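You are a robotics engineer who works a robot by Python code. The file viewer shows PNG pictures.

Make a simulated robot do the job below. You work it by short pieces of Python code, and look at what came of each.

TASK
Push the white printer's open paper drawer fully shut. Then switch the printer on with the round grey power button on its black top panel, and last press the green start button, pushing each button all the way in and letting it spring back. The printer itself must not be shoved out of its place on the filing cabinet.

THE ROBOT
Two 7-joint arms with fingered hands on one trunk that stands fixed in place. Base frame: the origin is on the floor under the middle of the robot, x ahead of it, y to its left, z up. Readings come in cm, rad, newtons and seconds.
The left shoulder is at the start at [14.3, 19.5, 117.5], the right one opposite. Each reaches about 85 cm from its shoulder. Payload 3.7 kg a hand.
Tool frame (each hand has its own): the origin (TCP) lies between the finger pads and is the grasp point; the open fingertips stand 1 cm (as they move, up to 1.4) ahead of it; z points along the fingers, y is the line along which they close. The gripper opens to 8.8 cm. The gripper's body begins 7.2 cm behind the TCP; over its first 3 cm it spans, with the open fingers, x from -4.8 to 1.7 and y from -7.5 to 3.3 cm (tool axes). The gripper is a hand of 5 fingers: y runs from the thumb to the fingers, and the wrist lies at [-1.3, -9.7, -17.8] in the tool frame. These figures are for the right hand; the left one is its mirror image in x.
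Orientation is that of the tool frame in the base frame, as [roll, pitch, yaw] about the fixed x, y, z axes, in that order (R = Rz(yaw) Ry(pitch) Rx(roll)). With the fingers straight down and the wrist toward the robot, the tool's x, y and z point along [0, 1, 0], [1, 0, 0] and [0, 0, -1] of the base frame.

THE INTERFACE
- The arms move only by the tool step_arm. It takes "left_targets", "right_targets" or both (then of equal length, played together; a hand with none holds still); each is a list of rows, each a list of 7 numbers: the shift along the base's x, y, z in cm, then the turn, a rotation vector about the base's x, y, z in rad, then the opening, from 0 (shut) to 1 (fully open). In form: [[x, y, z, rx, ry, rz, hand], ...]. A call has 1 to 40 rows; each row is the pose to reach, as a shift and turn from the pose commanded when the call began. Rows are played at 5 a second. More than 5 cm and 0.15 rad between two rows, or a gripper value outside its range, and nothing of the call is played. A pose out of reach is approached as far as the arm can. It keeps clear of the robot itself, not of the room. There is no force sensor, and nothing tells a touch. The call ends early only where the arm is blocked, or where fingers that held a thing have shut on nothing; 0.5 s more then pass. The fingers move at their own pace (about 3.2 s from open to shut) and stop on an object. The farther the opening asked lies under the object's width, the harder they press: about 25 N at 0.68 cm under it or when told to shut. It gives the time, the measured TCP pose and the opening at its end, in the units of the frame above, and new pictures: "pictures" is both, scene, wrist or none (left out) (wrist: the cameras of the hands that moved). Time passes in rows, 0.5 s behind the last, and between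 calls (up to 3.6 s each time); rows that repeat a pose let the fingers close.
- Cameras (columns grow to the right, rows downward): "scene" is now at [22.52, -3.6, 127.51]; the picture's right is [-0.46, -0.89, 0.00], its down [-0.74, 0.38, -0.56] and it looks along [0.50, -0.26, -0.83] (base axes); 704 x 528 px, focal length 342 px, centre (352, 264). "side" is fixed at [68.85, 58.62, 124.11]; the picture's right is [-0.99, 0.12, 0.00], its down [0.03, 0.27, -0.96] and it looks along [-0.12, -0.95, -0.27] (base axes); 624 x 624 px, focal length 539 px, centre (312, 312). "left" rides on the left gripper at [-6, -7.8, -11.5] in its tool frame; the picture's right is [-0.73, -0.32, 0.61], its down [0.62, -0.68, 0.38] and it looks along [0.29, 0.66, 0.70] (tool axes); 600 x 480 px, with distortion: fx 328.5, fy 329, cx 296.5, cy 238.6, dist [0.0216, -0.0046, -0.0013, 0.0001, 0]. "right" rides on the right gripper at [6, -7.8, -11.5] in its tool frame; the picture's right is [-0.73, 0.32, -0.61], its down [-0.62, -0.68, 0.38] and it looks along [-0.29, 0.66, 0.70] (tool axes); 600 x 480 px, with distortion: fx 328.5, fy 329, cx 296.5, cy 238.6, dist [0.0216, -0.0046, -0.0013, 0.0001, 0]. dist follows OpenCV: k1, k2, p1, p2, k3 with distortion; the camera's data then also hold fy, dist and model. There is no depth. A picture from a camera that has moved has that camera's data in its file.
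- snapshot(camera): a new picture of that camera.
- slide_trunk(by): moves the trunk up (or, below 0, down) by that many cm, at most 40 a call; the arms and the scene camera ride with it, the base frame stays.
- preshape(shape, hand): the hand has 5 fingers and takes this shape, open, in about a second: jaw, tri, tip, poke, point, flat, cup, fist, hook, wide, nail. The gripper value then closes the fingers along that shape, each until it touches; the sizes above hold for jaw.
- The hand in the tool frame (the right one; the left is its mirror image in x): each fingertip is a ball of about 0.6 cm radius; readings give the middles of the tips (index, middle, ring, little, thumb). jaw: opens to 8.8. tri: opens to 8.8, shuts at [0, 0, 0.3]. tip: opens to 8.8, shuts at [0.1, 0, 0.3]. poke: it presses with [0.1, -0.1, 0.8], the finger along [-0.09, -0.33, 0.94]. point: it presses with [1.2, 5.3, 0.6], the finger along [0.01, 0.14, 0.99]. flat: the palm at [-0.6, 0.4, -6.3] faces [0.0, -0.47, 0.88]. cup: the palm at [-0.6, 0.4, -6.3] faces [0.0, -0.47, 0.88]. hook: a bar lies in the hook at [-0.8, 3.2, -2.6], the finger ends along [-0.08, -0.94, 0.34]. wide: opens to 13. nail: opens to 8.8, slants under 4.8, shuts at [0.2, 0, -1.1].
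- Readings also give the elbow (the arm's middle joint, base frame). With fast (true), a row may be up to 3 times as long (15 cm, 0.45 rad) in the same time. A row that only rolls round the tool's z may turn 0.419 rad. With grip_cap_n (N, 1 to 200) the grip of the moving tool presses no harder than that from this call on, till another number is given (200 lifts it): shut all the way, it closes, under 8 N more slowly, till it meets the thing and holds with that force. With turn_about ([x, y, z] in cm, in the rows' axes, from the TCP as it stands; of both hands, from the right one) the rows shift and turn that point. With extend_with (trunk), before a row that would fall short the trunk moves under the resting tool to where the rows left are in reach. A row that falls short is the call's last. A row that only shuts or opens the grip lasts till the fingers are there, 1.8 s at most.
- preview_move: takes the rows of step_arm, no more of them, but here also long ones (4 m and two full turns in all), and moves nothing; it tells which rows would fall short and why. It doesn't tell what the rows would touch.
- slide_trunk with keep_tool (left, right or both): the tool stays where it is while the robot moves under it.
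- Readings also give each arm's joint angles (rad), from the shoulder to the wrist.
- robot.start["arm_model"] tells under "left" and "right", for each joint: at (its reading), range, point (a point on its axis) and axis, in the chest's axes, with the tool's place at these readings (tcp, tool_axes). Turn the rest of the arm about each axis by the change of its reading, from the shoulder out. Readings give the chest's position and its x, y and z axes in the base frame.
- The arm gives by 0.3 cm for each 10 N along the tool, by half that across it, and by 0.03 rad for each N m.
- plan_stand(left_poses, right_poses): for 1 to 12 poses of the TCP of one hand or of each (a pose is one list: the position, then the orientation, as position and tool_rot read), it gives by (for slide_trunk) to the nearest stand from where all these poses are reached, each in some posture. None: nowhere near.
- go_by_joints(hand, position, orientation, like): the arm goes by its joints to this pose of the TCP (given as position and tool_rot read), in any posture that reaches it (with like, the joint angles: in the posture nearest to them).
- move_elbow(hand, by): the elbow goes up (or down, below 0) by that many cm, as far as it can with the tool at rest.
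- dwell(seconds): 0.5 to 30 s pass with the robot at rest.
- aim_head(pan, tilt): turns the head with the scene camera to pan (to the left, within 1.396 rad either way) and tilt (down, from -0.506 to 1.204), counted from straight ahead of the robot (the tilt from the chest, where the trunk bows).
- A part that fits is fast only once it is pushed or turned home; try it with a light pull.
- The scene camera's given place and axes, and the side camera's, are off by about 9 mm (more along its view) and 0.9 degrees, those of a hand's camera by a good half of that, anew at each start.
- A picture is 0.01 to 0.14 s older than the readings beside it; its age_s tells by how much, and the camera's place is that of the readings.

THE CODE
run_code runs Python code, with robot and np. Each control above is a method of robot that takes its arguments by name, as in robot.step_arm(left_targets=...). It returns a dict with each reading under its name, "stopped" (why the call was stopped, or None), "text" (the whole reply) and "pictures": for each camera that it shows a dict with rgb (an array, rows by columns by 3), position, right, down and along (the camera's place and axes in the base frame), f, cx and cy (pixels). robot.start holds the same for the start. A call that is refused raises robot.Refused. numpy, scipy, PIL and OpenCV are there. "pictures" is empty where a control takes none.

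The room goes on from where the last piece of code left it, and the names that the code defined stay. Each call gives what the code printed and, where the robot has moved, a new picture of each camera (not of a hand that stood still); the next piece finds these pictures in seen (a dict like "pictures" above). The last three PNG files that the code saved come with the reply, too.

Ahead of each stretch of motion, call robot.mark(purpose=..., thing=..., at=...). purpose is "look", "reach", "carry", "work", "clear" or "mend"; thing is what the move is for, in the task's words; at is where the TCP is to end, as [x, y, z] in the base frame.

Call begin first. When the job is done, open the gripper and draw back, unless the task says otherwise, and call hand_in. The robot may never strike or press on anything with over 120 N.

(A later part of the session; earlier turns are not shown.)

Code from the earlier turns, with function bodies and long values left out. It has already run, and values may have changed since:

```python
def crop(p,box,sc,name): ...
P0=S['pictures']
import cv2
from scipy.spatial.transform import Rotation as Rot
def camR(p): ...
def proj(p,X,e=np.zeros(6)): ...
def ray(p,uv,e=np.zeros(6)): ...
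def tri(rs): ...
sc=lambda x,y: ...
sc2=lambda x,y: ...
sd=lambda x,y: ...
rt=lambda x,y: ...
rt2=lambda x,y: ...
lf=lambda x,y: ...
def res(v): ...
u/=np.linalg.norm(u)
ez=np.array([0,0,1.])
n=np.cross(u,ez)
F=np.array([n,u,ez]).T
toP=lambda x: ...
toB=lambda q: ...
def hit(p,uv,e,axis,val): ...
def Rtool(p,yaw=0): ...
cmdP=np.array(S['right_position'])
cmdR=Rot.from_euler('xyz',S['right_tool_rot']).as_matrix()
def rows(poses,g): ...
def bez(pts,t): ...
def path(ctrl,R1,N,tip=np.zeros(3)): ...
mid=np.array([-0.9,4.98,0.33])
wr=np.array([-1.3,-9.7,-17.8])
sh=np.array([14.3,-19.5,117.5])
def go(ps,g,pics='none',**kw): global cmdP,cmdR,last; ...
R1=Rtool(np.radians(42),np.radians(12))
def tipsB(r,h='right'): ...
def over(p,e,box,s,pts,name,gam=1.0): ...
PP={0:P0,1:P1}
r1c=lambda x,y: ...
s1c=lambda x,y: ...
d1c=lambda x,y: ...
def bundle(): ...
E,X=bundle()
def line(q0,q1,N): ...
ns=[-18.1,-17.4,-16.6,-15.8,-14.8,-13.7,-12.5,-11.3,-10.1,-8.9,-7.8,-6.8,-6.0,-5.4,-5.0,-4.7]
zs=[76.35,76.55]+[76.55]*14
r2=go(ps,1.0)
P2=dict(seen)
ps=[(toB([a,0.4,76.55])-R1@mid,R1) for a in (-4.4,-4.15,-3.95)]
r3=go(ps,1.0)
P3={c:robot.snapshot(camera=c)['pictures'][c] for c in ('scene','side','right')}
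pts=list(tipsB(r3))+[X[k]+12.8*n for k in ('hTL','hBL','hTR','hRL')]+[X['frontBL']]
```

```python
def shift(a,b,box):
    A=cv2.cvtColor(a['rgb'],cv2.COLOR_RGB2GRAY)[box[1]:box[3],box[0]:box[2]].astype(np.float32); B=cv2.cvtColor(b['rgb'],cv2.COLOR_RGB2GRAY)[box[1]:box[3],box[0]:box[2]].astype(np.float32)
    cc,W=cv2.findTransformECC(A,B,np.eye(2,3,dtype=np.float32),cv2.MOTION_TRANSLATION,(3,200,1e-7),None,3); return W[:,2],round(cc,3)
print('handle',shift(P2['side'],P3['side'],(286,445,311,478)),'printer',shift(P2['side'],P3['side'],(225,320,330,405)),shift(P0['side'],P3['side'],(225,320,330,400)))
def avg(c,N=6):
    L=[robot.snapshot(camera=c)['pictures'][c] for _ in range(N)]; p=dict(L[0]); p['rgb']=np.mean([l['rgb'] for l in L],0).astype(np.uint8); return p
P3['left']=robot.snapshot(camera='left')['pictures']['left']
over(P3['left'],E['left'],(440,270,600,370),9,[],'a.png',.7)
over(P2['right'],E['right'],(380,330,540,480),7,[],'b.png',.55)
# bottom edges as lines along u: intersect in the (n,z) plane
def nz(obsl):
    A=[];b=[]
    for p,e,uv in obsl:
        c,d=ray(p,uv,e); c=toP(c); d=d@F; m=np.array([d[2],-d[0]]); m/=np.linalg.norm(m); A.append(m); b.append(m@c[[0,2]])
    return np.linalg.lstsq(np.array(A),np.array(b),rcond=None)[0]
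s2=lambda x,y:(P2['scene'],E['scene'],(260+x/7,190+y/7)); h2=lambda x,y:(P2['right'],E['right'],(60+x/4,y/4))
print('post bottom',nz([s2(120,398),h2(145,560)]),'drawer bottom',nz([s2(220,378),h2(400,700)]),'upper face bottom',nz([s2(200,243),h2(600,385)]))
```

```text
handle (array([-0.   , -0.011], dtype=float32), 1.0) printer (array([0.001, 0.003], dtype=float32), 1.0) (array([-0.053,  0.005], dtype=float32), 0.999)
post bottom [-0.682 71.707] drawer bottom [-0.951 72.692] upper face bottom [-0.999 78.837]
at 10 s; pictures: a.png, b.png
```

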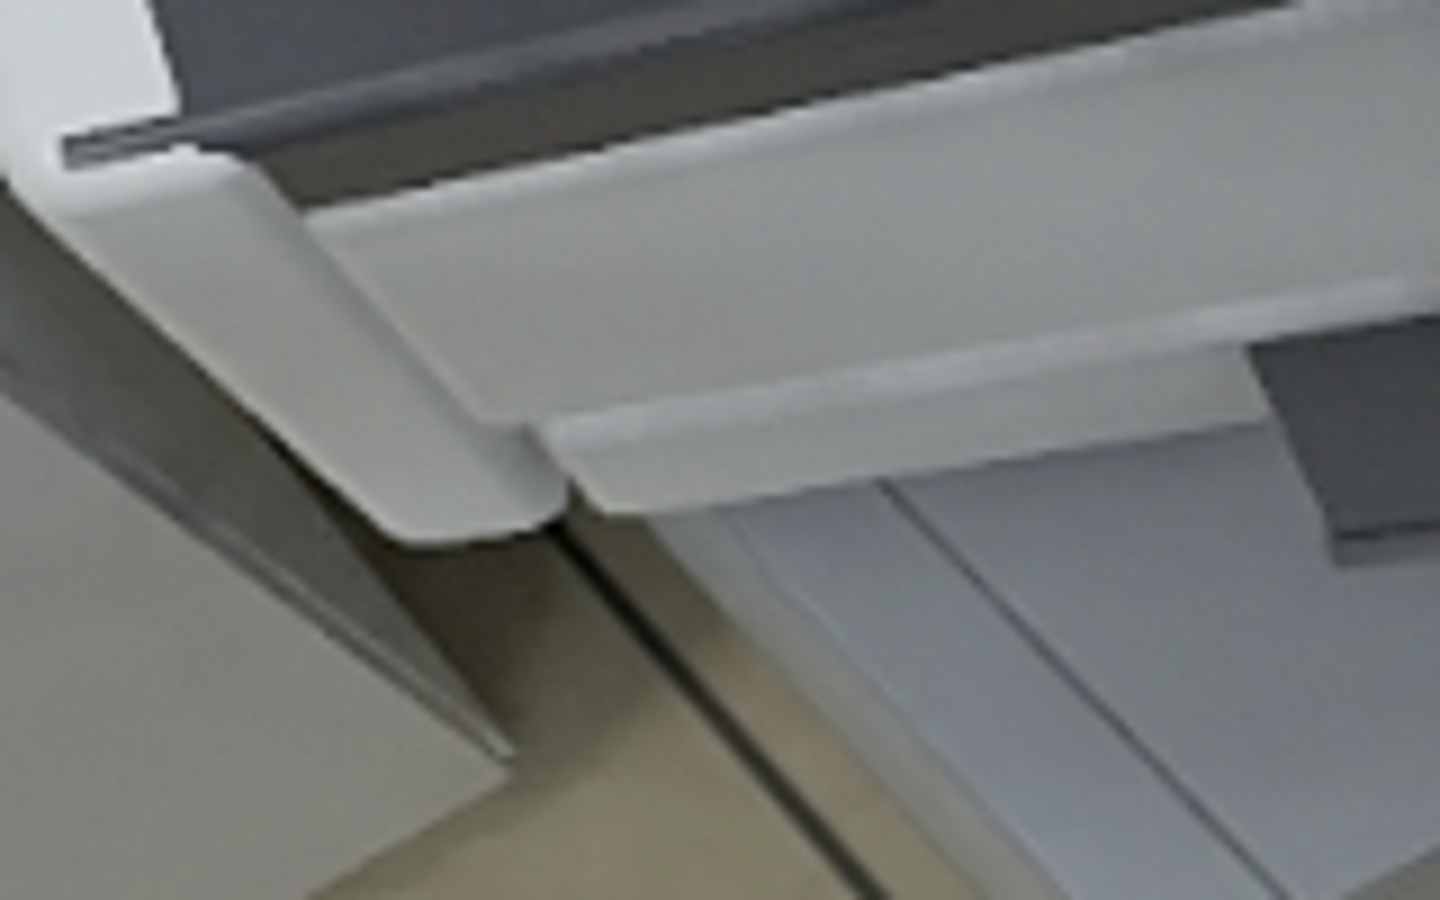

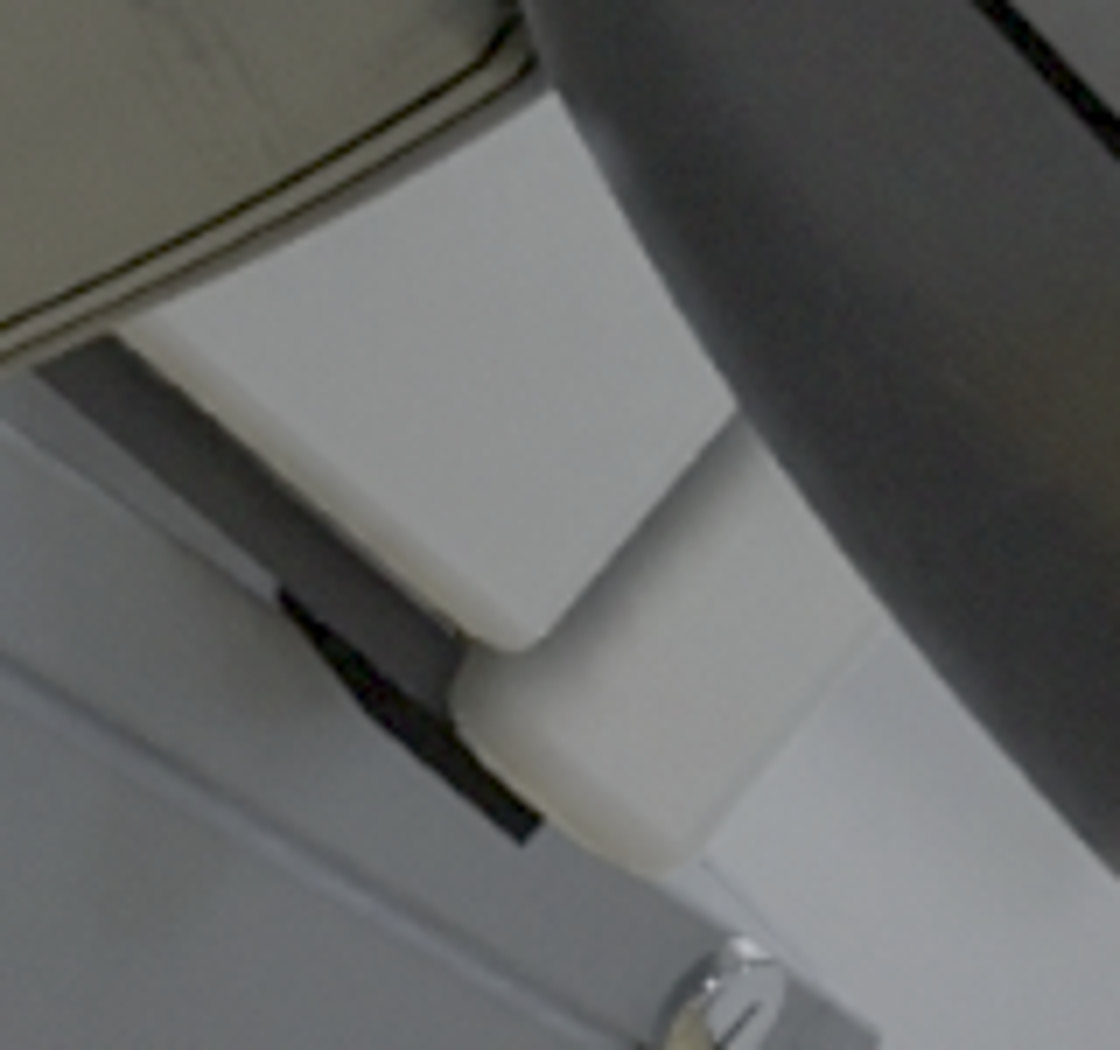

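```python
l3=lambda x,y:(P3['left'],E['left'],(440+x/9,270+y/9))
print('post bottom',nz([l3(470,541),h2(145,560)]),'drawer bottom',nz([l3(800,491),h2(400,700)]),'drawer top',nz([l3(800,405),h2(600,444)]),'upper face bottom',nz([l3(700,396),h2(600,385)]),'upper face top',nz([l3(700,140),h2(1300,150)]), 'handle root',toP(X['hRL'])[2],hit(*[l3(1245,347)[i] for i in (0,2,1)],2,77.7))
R2=Rtool(np.pi/2,np.radians(12))
gq=toP(X['grey']); print(gq)
hov=toB([gq[0],gq[1],98.5])-R2@np.array([0.1,-0.1,0])
ps=path([toB([-13,-1,78]),toB([-8,-13,103]),hov+R2@mid],R2,18,mid)
for p,R in ps: print(toP(p+R@mid),toP(p+R@np.array([0,-5,0.1])),round(np.linalg.norm(p+R@wr-sh),1))
print(robot.preview_move(right_targets=rows(ps+[(hov-ez*5,R2),(hov+5.5*u,R2),(hov+5.5*u-ez*5,R2)],1.0))['text'])
```

```text
post bottom [-1.102 71.767] drawer bottom [-1.295 72.728] drawer top [-1.259 78.066] upper face bottom [-1.091 78.821] upper face top [-0.916 89.821] handle root 77.63494062132024 [-1.359  6.921 77.7  ]
[  1.674 -11.438  93.448]
[-4.189  0.36  76.594] [-11.128  -0.195  69.383] 44.5
[-4.832  0.22  76.78 ] [-11.919  -0.367  69.717] 43.6
[-5.732 -0.076 77.238] [-13.046  -0.71   70.414] 42.1
[-6.713 -0.588 78.117] [-14.312  -1.283  71.618] 40.0
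[-7.6   -1.361 79.526] [-15.52   -2.124  73.431] 37.3
[-8.229 -2.404 81.496] [-16.489  -3.239  75.88 ] 34.0
[-8.473 -3.683 83.965] [-17.069  -4.59   78.892] 30.6
[-8.247 -5.124 86.779] [-17.16   -6.098  82.299] 27.4
[-7.512 -6.62  89.715] [-16.709  -7.655  85.866] 25.0
[-6.284 -8.054 92.521] [-15.721  -9.139  89.321] 23.9
[-4.625 -9.312 94.958] [-14.252 -10.438  92.406] 24.5
[ -2.64  -10.307  96.842] [-12.408 -11.464  94.916] 26.3
[ -0.473 -10.995  98.078] [-10.336 -12.171  96.734] 28.9
[  1.708 -11.378  98.681] [ -8.211 -12.566  97.856] 31.8
[  3.715 -11.509  98.774] [ -6.229 -12.703  98.385] 34.4
[  5.358 -11.481  98.564] [ -4.593 -12.676  98.507] 36.6
[  6.456 -11.4    98.292] [ -3.494 -12.595  98.448] 38.0
[  6.851 -11.36   98.17 ] [ -3.098 -12.554  98.4  ] 38.6
right hand would fall short: row 9, 10, 11, 12, 13, 14, 15, 16, 17, 18, 19, 20, 21 (row 9: joint 4, 5 at its end (1 is at the shoulder); short by 0.8 cm and 0.017 rad; another posture of the arm reaches the last pose; with extend_with the robot looks for a place from which the rows are in reach)
right fingertips at the last pose, as now bent (base frame): [[65.7, -32.3, 93.2], [65.5, -33.6, 93.1], [65.0, -34.9, 93.3], [64.9, -36.3, 95.0], [55.9, -31.0, 93.3]]
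at 10 s; pictures: scene, side
```

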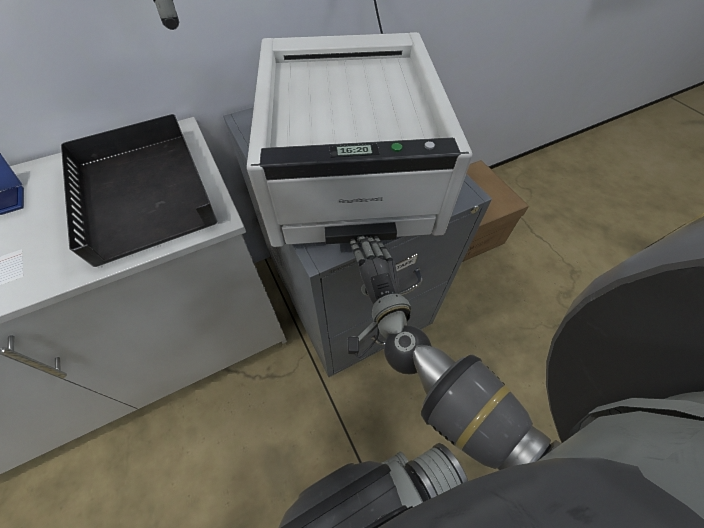

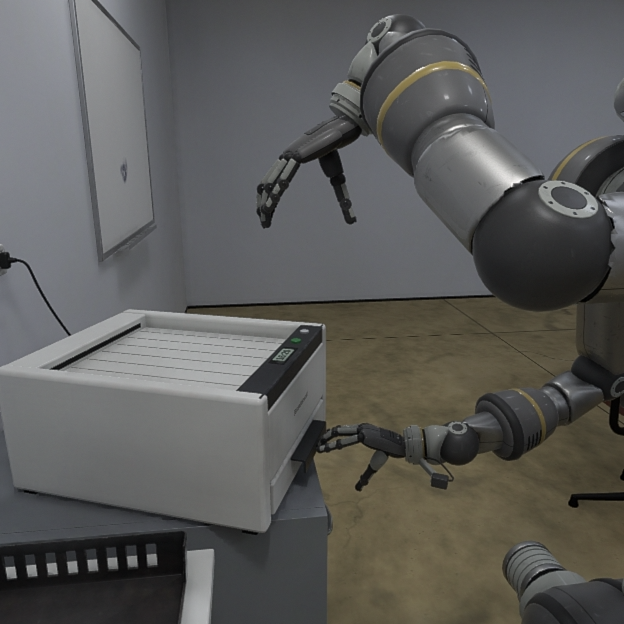

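```python
def path2(ctrl,R1,N,tip,rp=1.0):
    rv=Rot.from_matrix(R1@cmdR.T).as_rotvec(); out=[]
    for i in range(1,N+1):
        t=i/N; s=t*t*(3-2*t); R=Rot.from_rotvec(rv*s**rp).as_matrix()@cmdR
        out.append((bez([cmdP+cmdR@tip]+list(ctrl),s)-R@tip,R))
    return out
cand=[]
for pit,yw,c1,c2,rp in [(90,12,[-12,-5,77],[-6,-18,103],1),(90,22.5,[-12,-5,77],[-6,-17,103],1),(90,22.5,[-12,-8,77],[-6,-18,103],.8),(90,22.5,[-12,-5,77],[-6,-17,103],1.4),(85,30,[-12,-4,77],[-6,-15,103],1)]:
    R2=Rtool(np.radians(pit),np.radians(yw)); hov=toB([gq[0],gq[1],98.5])-R2@np.array([0.1,-0.1,0])
    ps=path2([toB(c1),toB(c2),hov+R2@mid],R2,18,mid,rp); cand.append(ps)
    print(pit,yw,min(np.linalg.norm(p+R@wr-sh) for p,R in ps),robot.preview_move(right_targets=rows(ps+[(hov-ez*5,R2),(hov+5.5*u,R2),(hov+5.5*u-ez*5,R2)],1.0))['text'].split('\n')[0])
```

```text
90 12 25.343362216049886 every row is in reach
90 22.5 25.970445130125146 every row is in reach
90 22.5 26.350602259970728 every row is in reach
90 22.5 26.105586540012013 every row is in reach
85 30 26.464064315558836 every row is in reach
at 10 s; pictures: scene, side
```

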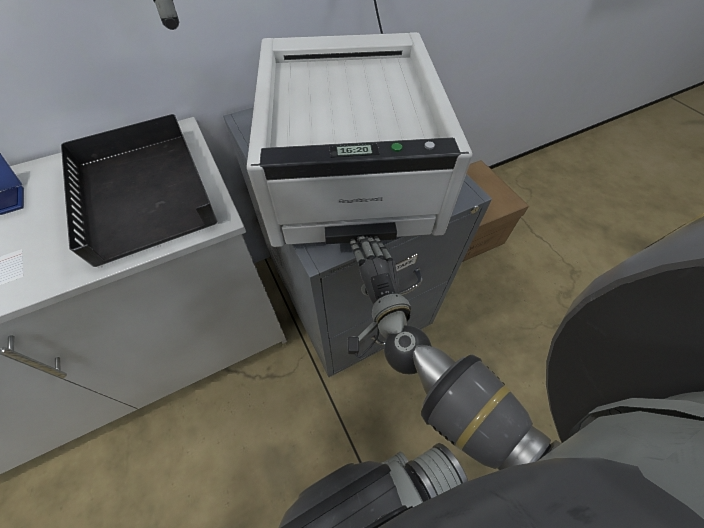

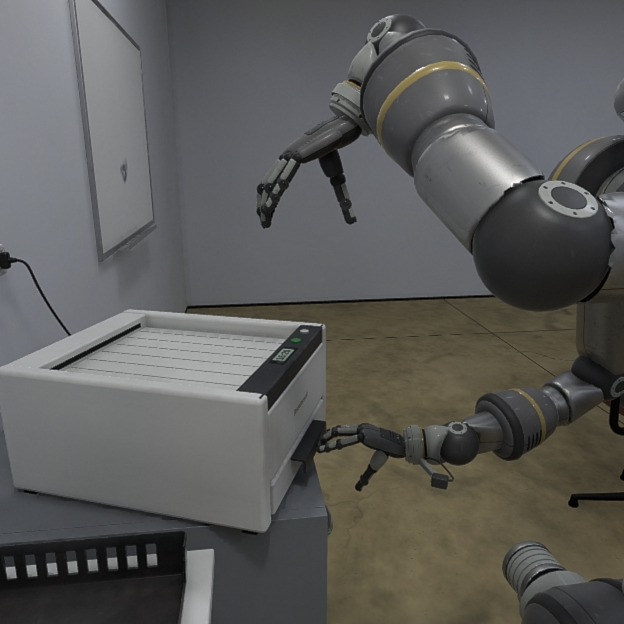

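```python
R2=Rtool(np.pi/2,np.radians(22.5)); hov=toB([gq[0],gq[1],98.0])-R2@np.array([0.1,-0.1,0])
ps=path2([toB([-12,-5,77]),toB([-7,-18,104.5]),hov+R2@mid],R2,20,mid)
pv=robot.preview_move(right_targets=rows(ps+[(hov-ez*5,R2),(hov+5.5*u,R2),(hov+5.5*u-ez*5,R2)],1.0))['text']; print(pv)
if 'every row' in pv:
    robot.mark(purpose='reach',thing="round grey power button",at=[float(v) for v in hov])
    r4=go(ps,1.0)
    if r4['stopped'] is None and np.linalg.norm(np.array(r4['right_position'])-hov)<0.5:
        r4=robot.preshape(shape='poke',hand='right'); print(r4['text']); print(toP(tipsB(r4)))
```

```text
every row is in reach
right fingertips at the last pose, as now bent (base frame): [[65.7, -31.3, 92.7], [65.7, -32.7, 92.6], [65.5, -34.1, 92.8], [65.6, -35.4, 94.5], [55.8, -31.9, 92.8]]
stopped None
time: 16.1
left_position: [61.71, -4.92, 117.59]
right_position: [58.84, -36.75, 97.81]
right_tool_rot: [-3.141, -0.001, 1.573]
right_opening: 8.34
right_shape: jaw
right_fingertips: [[0.47, 4.96, 0.22], [-0.89, 5.01, 0.27], [-2.35, 5.11, -0.03], [-3.63, 4.87, -1.55], [-0.02, -4.95, 0.08]]
right_joint angles: [0.667, 1.016, -0.061, 2.004, 0.925, -1.475, 0.398]
right_elbow: [22.95, -47.79, 101.89]
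right joints allow a turn about the tool's z of: [2.443, -3.316]
trunk travel left (down, up): [-19.6, 22.0]
chest position: [12.3, 0.08, 118.15]
chest axes: [[0.9506, 0.0, -0.3106], [0.0, 1.0, 0.0], [0.3106, 0.0, 0.9506]]
head pan, tilt: [-0.478, 0.977]
err(P frame) [ 0.054  0.27  -0.19 ] [0.001 0.001 0.002]
tips [[  6.256  -8.88   97.588]
 [  6.825 -10.116  97.536]
 [  7.479 -11.426  97.835]
 [  7.752 -12.701  99.353]
 [ -2.703 -13.144  97.733]]
time: 17.7
left_position: [61.72, -4.93, 117.58]
left_tool_rot: [3.141, -0.001, 1.571]
left_opening: 8.78
left_shape: jaw
left_fingertips: [[-0.48, 4.97, 0.24], [0.82, 4.99, 0.29], [2.33, 5.05, 0.04], [3.58, 4.79, -1.58], [0.04, -5.0, 0.14]]
left_joint angles: [1.85, 0.134, -0.97, 1.66, 0.86, -2.009, 1.148]
left_elbow: [47.53, 21.65, 117.95]
right_position: [58.79, -36.79, 97.84]
right_tool_rot: [-3.141, -0.001, 1.572]
right_opening: 0.0
right_shape: poke
right_fingertips: [[0.02, 1.25, 0.62], [-0.7, -0.33, -3.68], [-2.19, -0.63, -4.37], [-3.2, -0.71, -4.69], [2.88, 3.52, -2.57]]
right_joint angles: [0.663, 1.018, -0.058, 2.007, 0.925, -1.475, 0.398]
right_elbow: [22.95, -47.79, 101.89]
trunk travel left (down, up): [-19.6, 22.0]
chest position: [12.31, 0.08, 118.15]
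chest axes: [[0.9505, 0.0, -0.3106], [0.0, 1.0, 0.0], [0.3106, 0.0, 0.9505]]
head pan, tilt: [-0.478, 0.977]
[[  2.974 -10.78   97.219]
 [  1.795 -12.054 101.519]
 [  2.09  -13.545 102.208]
 [  2.404 -14.509 102.527]
 [  3.976  -7.27  100.411]]
at 18 s; pictures: scene, right, side
```

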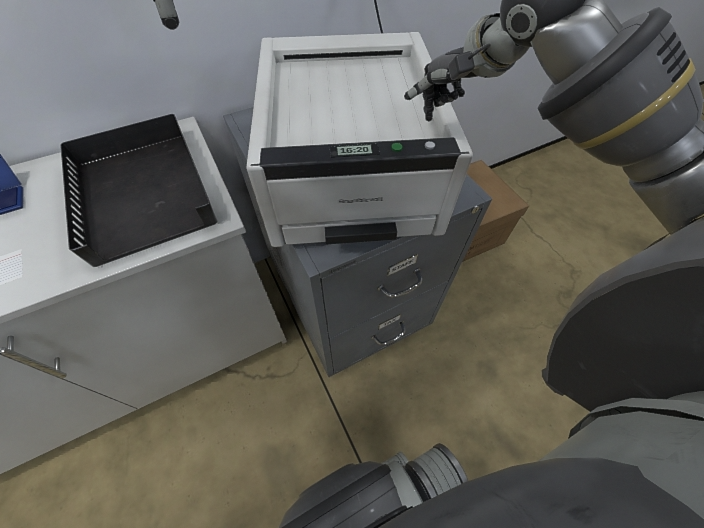

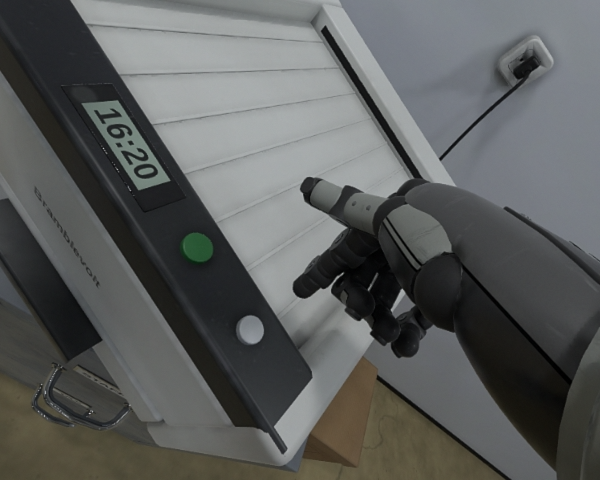

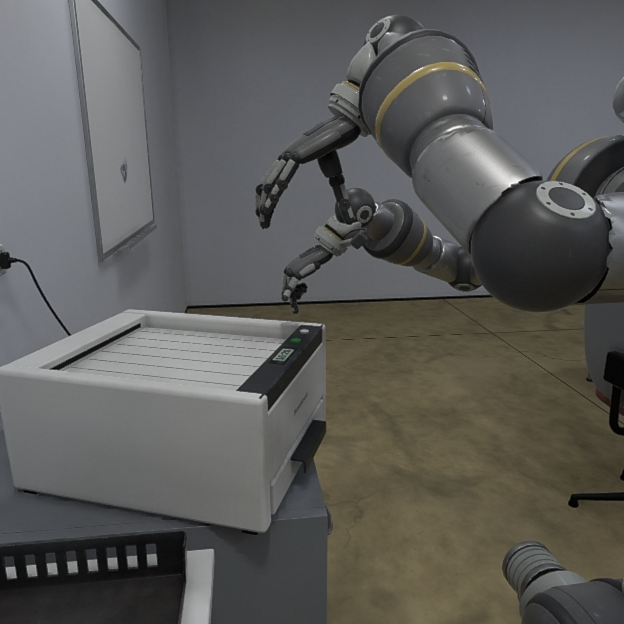

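```python
P4=dict(seen); PP[4]=P4
s=robot.snapshot(camera='right'); print(s['text']); print({k:v for k,v in P4['right'].items() if k!='rgb'})
pts=list(tipsB(r4))+[X[k] for k in ('green','grey','pRR','wR','lcdRL','lcdRR','lcdFR','lcdFL')]
over(P4['scene'],E['scene'],(380,70,480,170),10,pts,'a.png',.7)
over(P4['side'],E['side'],(260,270,340,370),10,pts,'b.png',.7)
over(P4['right'],E['right'],(60,80,380,470),3,pts,'c.png',.7)
```

```text
taken
{'position': array([ 51.03, -30.8 , 109.27]), 'right': array([ 0.324, -0.726,  0.607]), 'down': array([-0.681, -0.624, -0.383]), 'along': array([ 0.657, -0.289, -0.696]), 'f': 328.5, 'cx': 296.5, 'cy': 238.6, 'fy': 329.0, 'dist': array([ 0.022, -0.005, -0.001,  0.   ,  0.   ]), 'model': 'radial', 'age_s': 0.133}
at 18 s; pictures: a.png, b.png, c.png
```

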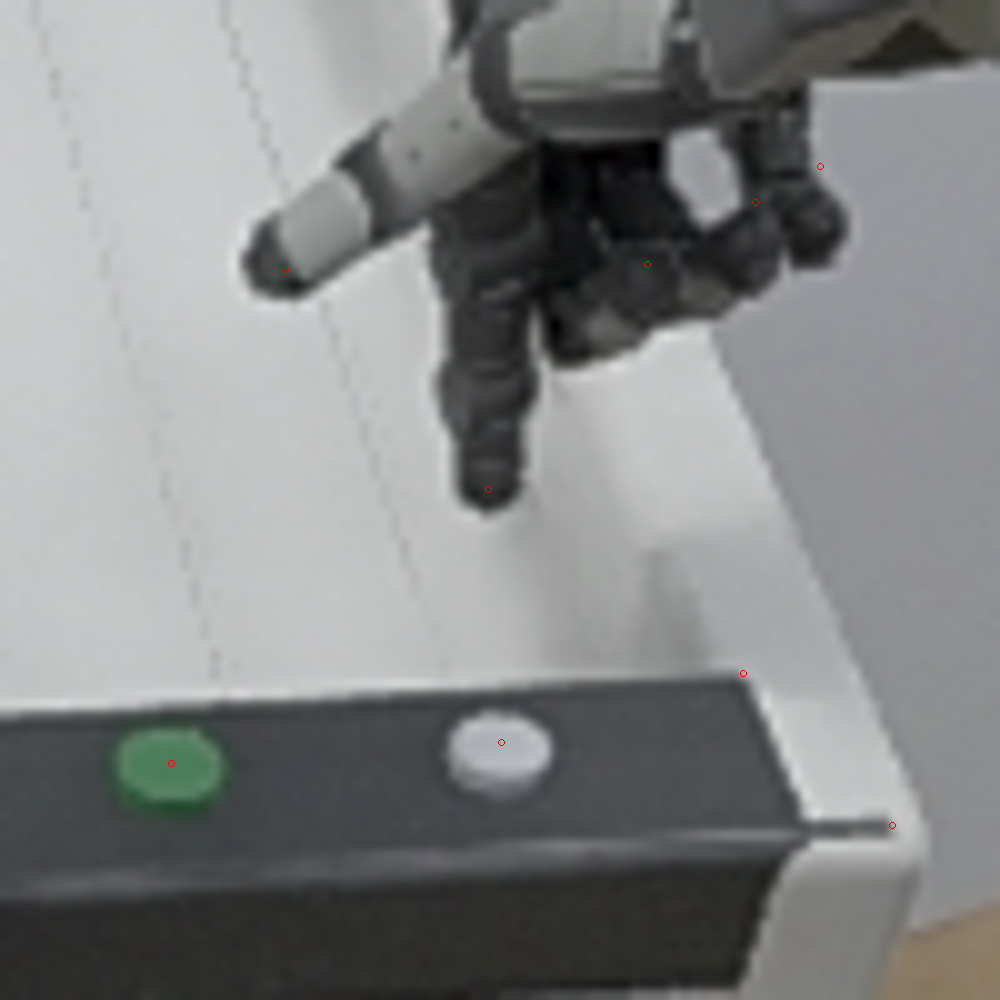

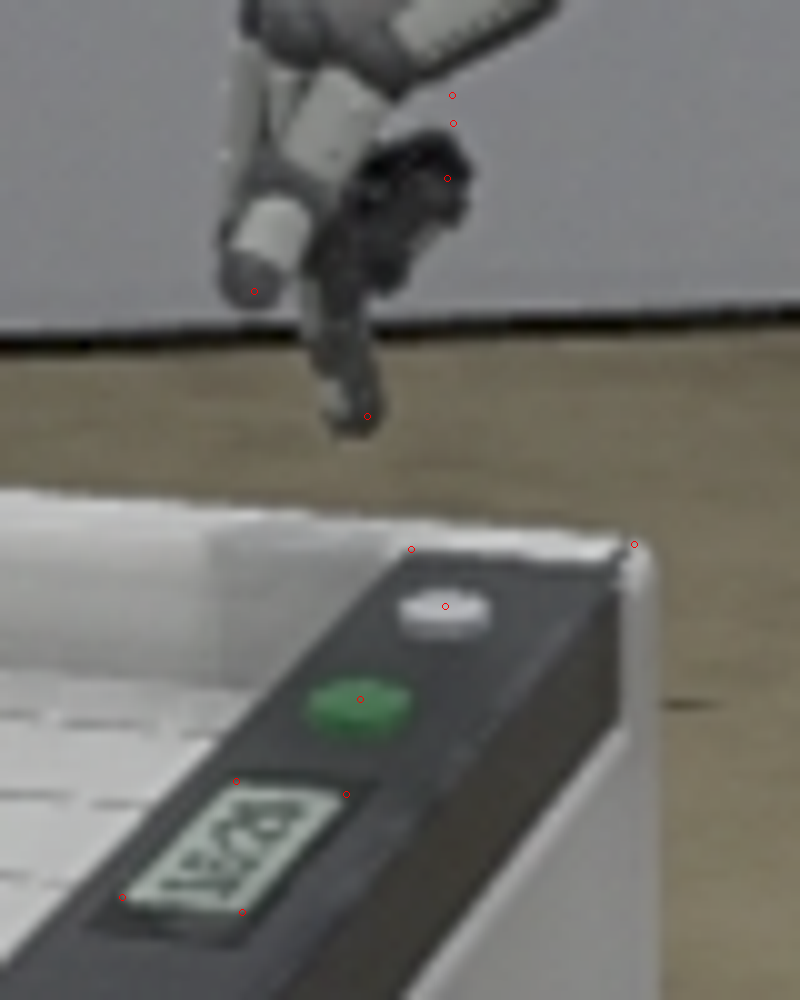

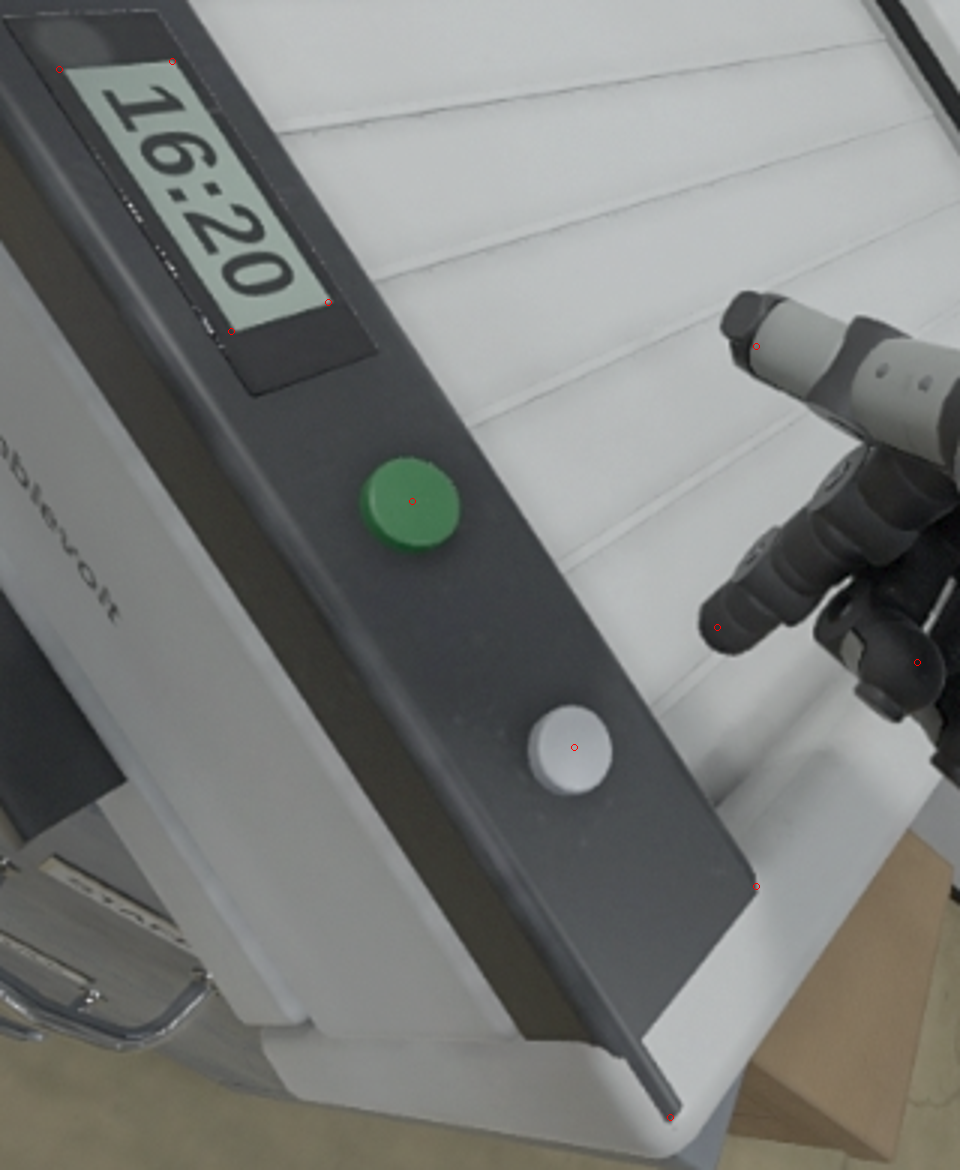

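```python
s=robot.snapshot(camera='right'); print(s.keys())
over(s['pictures']['right'],E['right'],(160,140,480,400),3,list(tipsB(r4)),'c.png',.7)
print(robot.preview_move(right_targets=rows([(hov-ez*2,R2)],1.0))['text'])
```

```text
dict_keys(['stopped', 'text', 'taken', 'pictures'])
every row is in reach
right fingertips at the last pose, as now bent (base frame): [[60.0, -36.9, 95.4], [58.4, -37.6, 99.6], [58.1, -39.1, 100.3], [58.0, -40.1, 100.6], [62.2, -34.0, 98.5]]
at 18 s; pictures: scene, side, c.png
```

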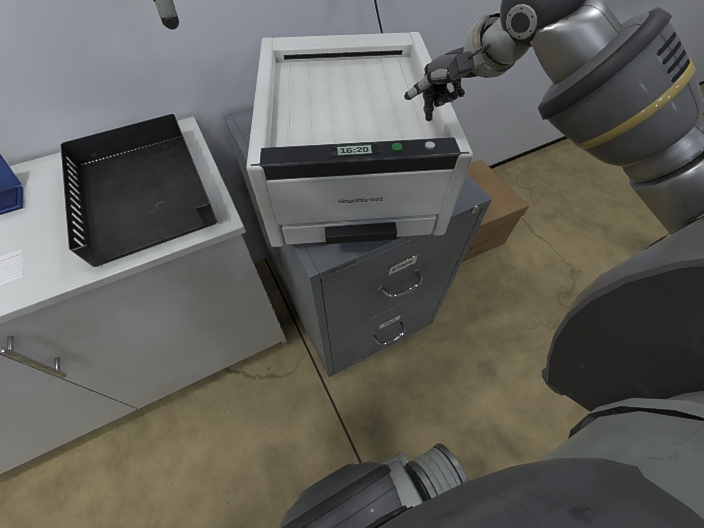

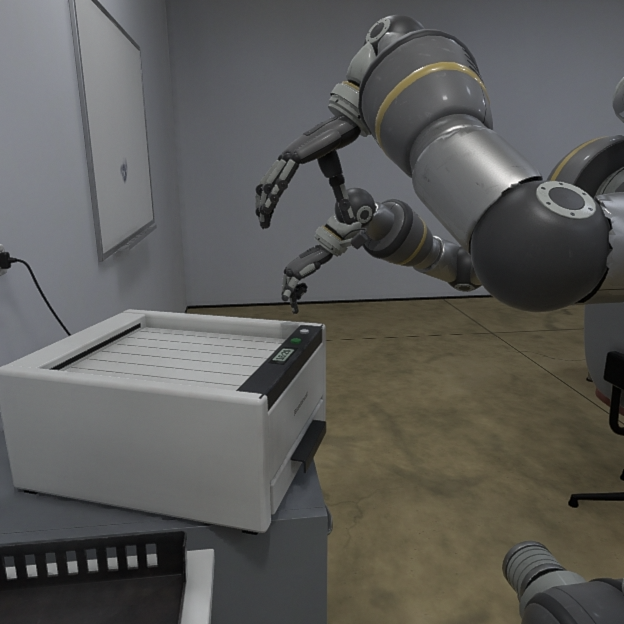

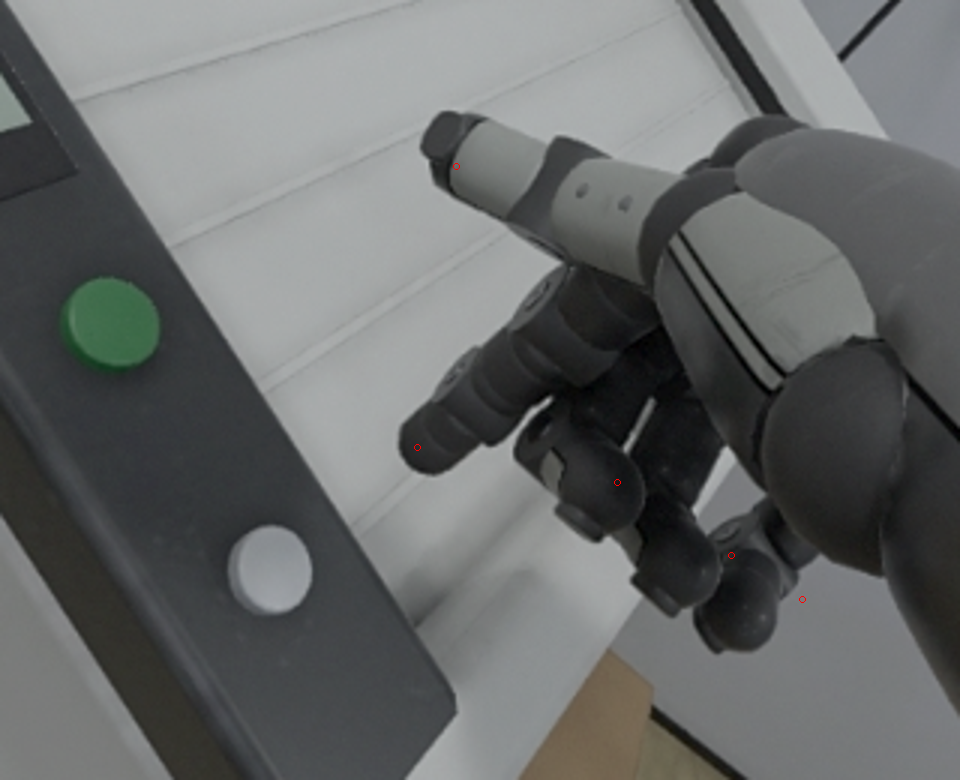

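```python
tg=toB([gq[0],gq[1],96.0])-R2@np.array([0.1,-0.1,0])
robot.mark(purpose='reach',thing="round grey power button",at=[float(v) for v in tg])
r5=go([(p,R2) for p in line(cmdP,tg,6)],1.0)
```

```text
stopped None
time: 19.3
left_position: [61.72, -4.92, 117.58]
right_position: [58.68, -36.94, 96.02]
right_tool_rot: [-3.141, -0.001, 1.572]
right_opening: 0.0
right_shape: poke
right_fingertips: [[0.21, -0.04, 0.23], [-0.78, -0.37, -4.01], [-2.06, -0.55, -4.73], [-3.09, -0.75, -5.27], [0.5, -0.33, -3.39]]
right_joint angles: [0.614, 1.007, -0.056, 2.0, 0.899, -1.431, 0.393]
right_elbow: [22.19, -47.44, 101.45]
right joints allow a turn about the tool's z of: [2.443, -3.316]
trunk travel left (down, up): [-19.6, 22.0]
chest position: [12.31, 0.08, 118.15]
chest axes: [[0.9505, 0.0, -0.3106], [0.0, 1.0, 0.0], [0.3106, 0.0, 0.9505]]
head pan, tilt: [-0.478, 0.977]
err(P frame) [-0.021  0.033  0.02 ] [0.001 0.001 0.001]
tips [[  1.666 -11.28   95.79 ]
 [  1.745 -12.324 100.029]
 [  2.07  -13.575 100.748]
 [  2.281 -14.604 101.287]
 [  1.29  -11.126  99.411]]
at 19 s; pictures: scene, right, side
```

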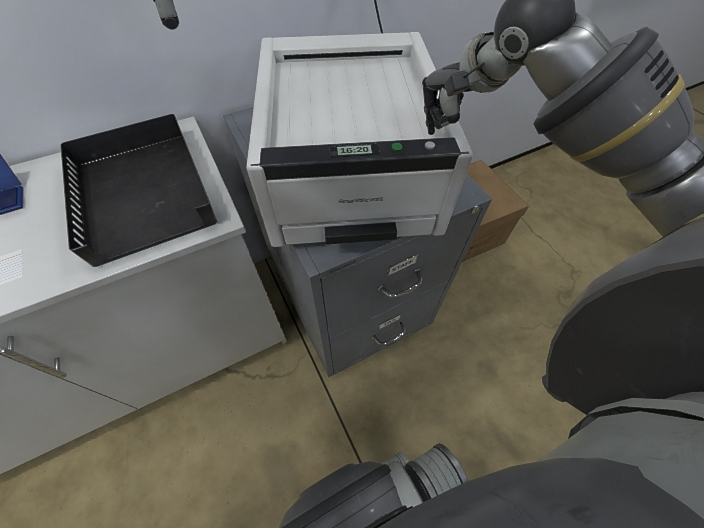

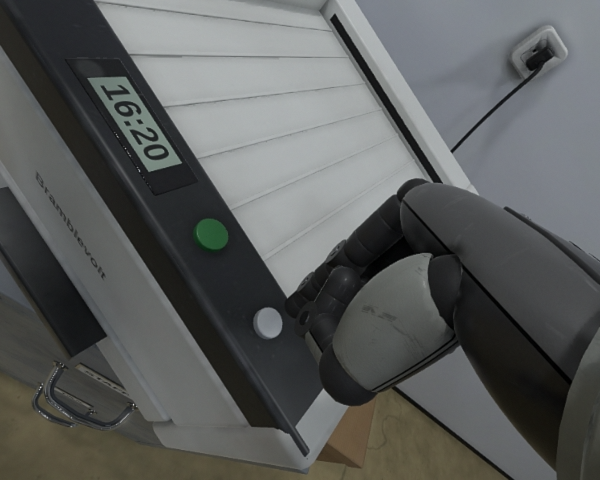

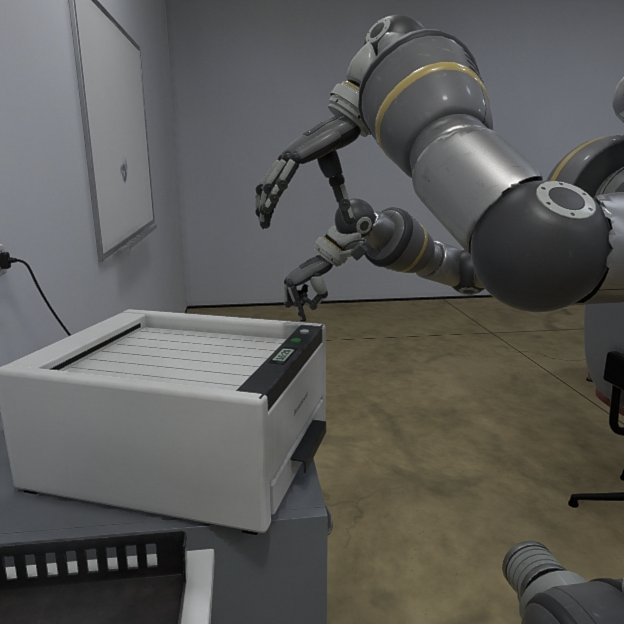

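```python
P5=dict(seen); PP[5]=P5
t=tipsB(r5)[0]
pts=[t,t-ez*0.6,t-ez*(t[2]-93.45),X['grey'],X['green']]
def trio(P,pts):
    over(P['scene'],E['scene'],(330,100,480,170),9,pts,'a.png',.7)
    over(P['side'],E['side'],(265,295,335,370),12,pts,'b.png',.7)
    over(P['right'],E['right'],(170,190,370,390),5,pts,'c.png',.7)
trio(P5,pts)
print('drawer',shift(P3['side'],P5['side'],(286,445,311,478)))
```

```text
drawer (array([-0.02 , -0.037], dtype=float32), 0.986)
at 19 s; pictures: a.png, b.png, c.png
```

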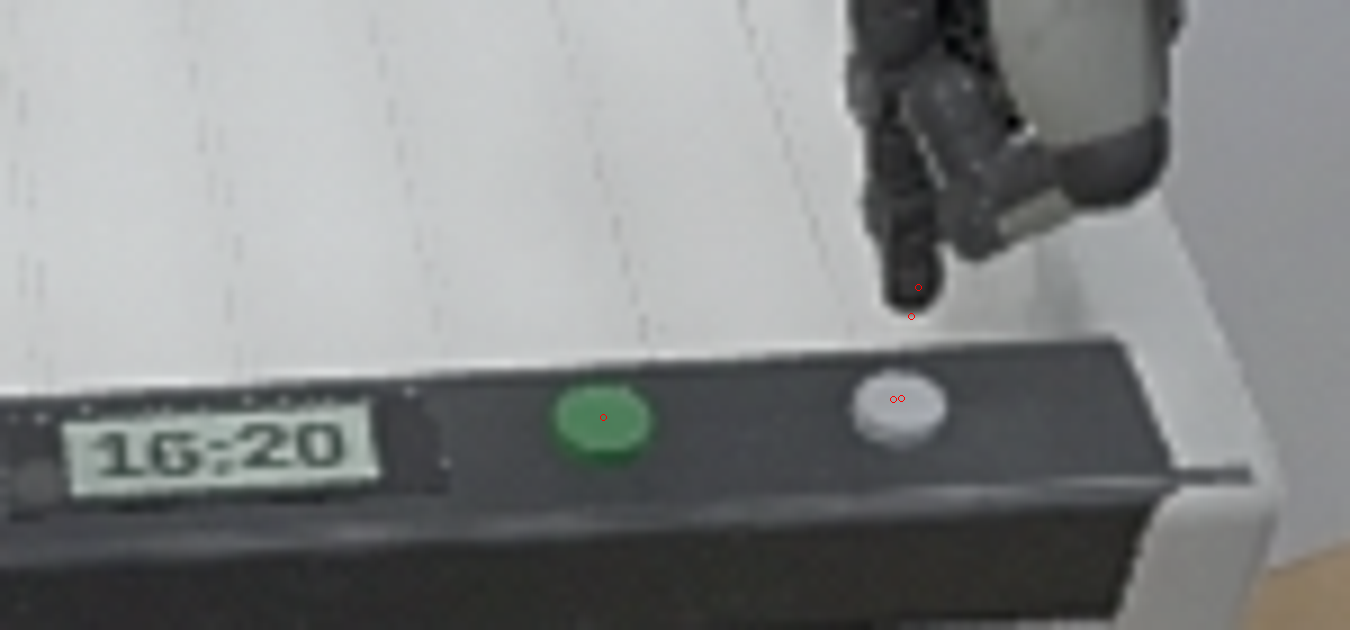

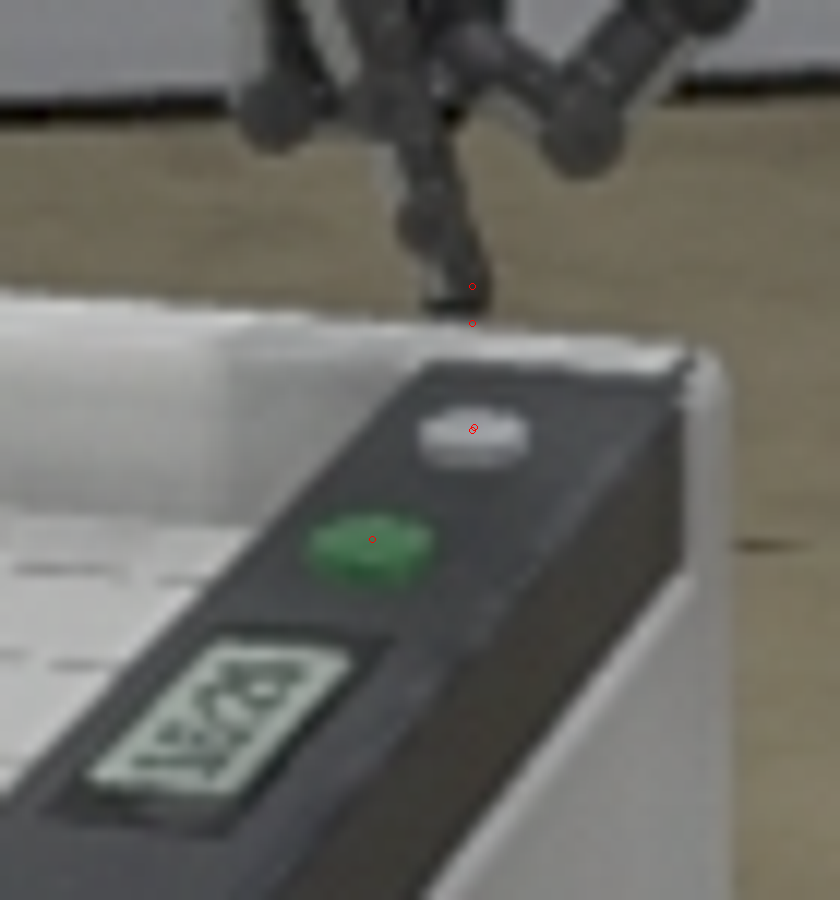

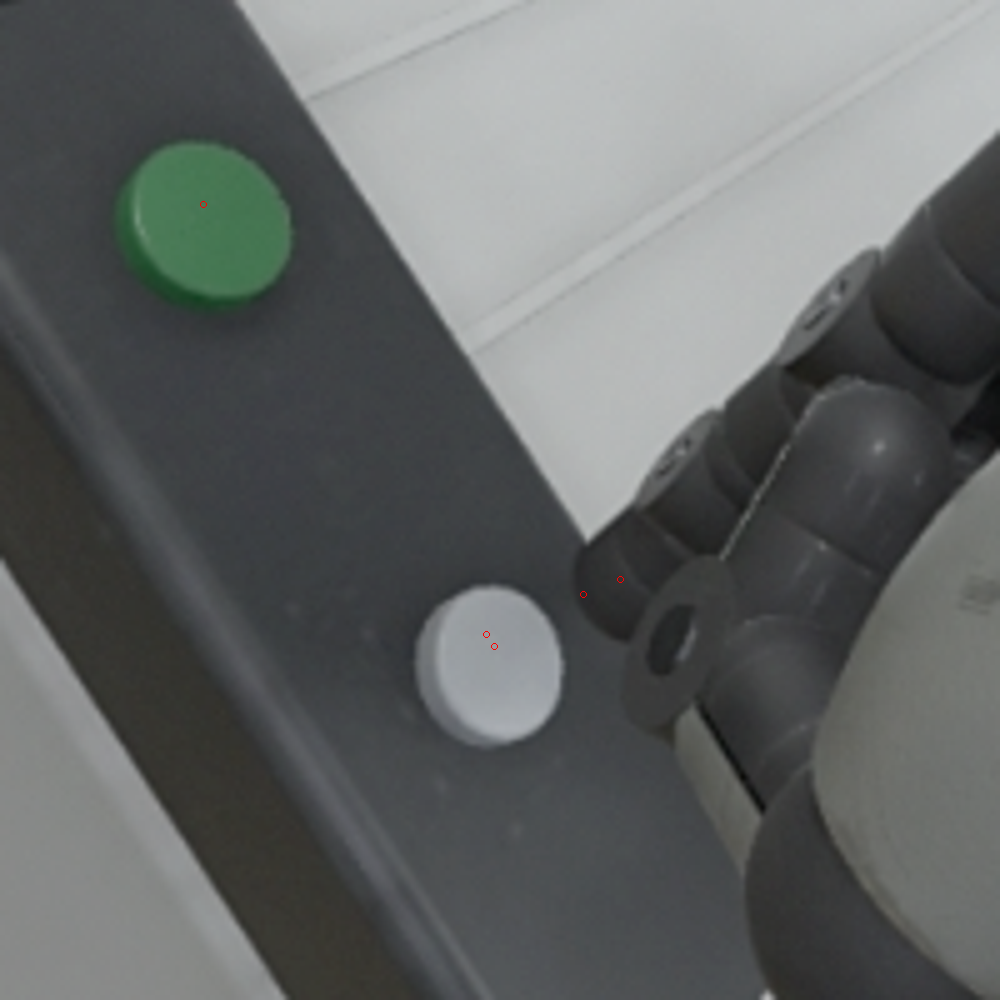

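```python
tipl=np.array([0.21,-0.04,0.0])
at=lambda q,z:toB([q[0],q[1],z])-R2@tipl
G=[1.5,-11.52]
ps=[(at(G,z),R2) for z in (95.5,94.9,94.4,94.05,93.75,93.5)]
robot.mark(purpose='work',thing="round grey power button",at=[float(v) for v in ps[-1][0]])
r6=go(ps,1.0)
P6={c:robot.snapshot(camera=c)['pictures'][c] for c in ('scene','side','right')}
trio(P6,[tipsB(r6)[0],X['green']])
```

```text
stopped None
time: 20.9
left_position: [61.66, -4.87, 117.56]
right_position: [58.6, -36.98, 93.94]
right_tool_rot: [3.131, -0.002, 1.572]
right_opening: 0.0
right_shape: poke
right_fingertips: [[0.26, -0.24, 0.25], [-0.78, -0.37, -4.01], [-2.06, -0.55, -4.73], [-3.09, -0.75, -5.27], [0.5, -0.33, -3.39]]
right_joint angles: [0.552, 0.997, -0.044, 1.995, 0.871, -1.372, 0.384]
right_elbow: [21.45, -47.59, 100.61]
right joints allow a turn about the tool's z of: [1.047, -3.316]
trunk travel left (down, up): [-19.6, 22.0]
chest position: [12.24, 0.09, 118.17]
chest axes: [[0.9509, -0.0002, -0.3093], [0.0, 1.0, -0.0006], [0.3093, 0.0005, 0.9509]]
head pan, tilt: [-0.478, 0.977]
err(P frame) [0.108 0.172 0.44 ] [ 0.006 -0.009  0.001]
tips [[  1.406 -11.377  93.688]
 [  1.646 -12.412  97.944]
 [  1.965 -13.668  98.66 ]
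 [  2.17  -14.699  99.196]
 [  1.198 -11.211  97.327]]
at 21 s; pictures: scene, right, side, a.png, b.png, c.png
```

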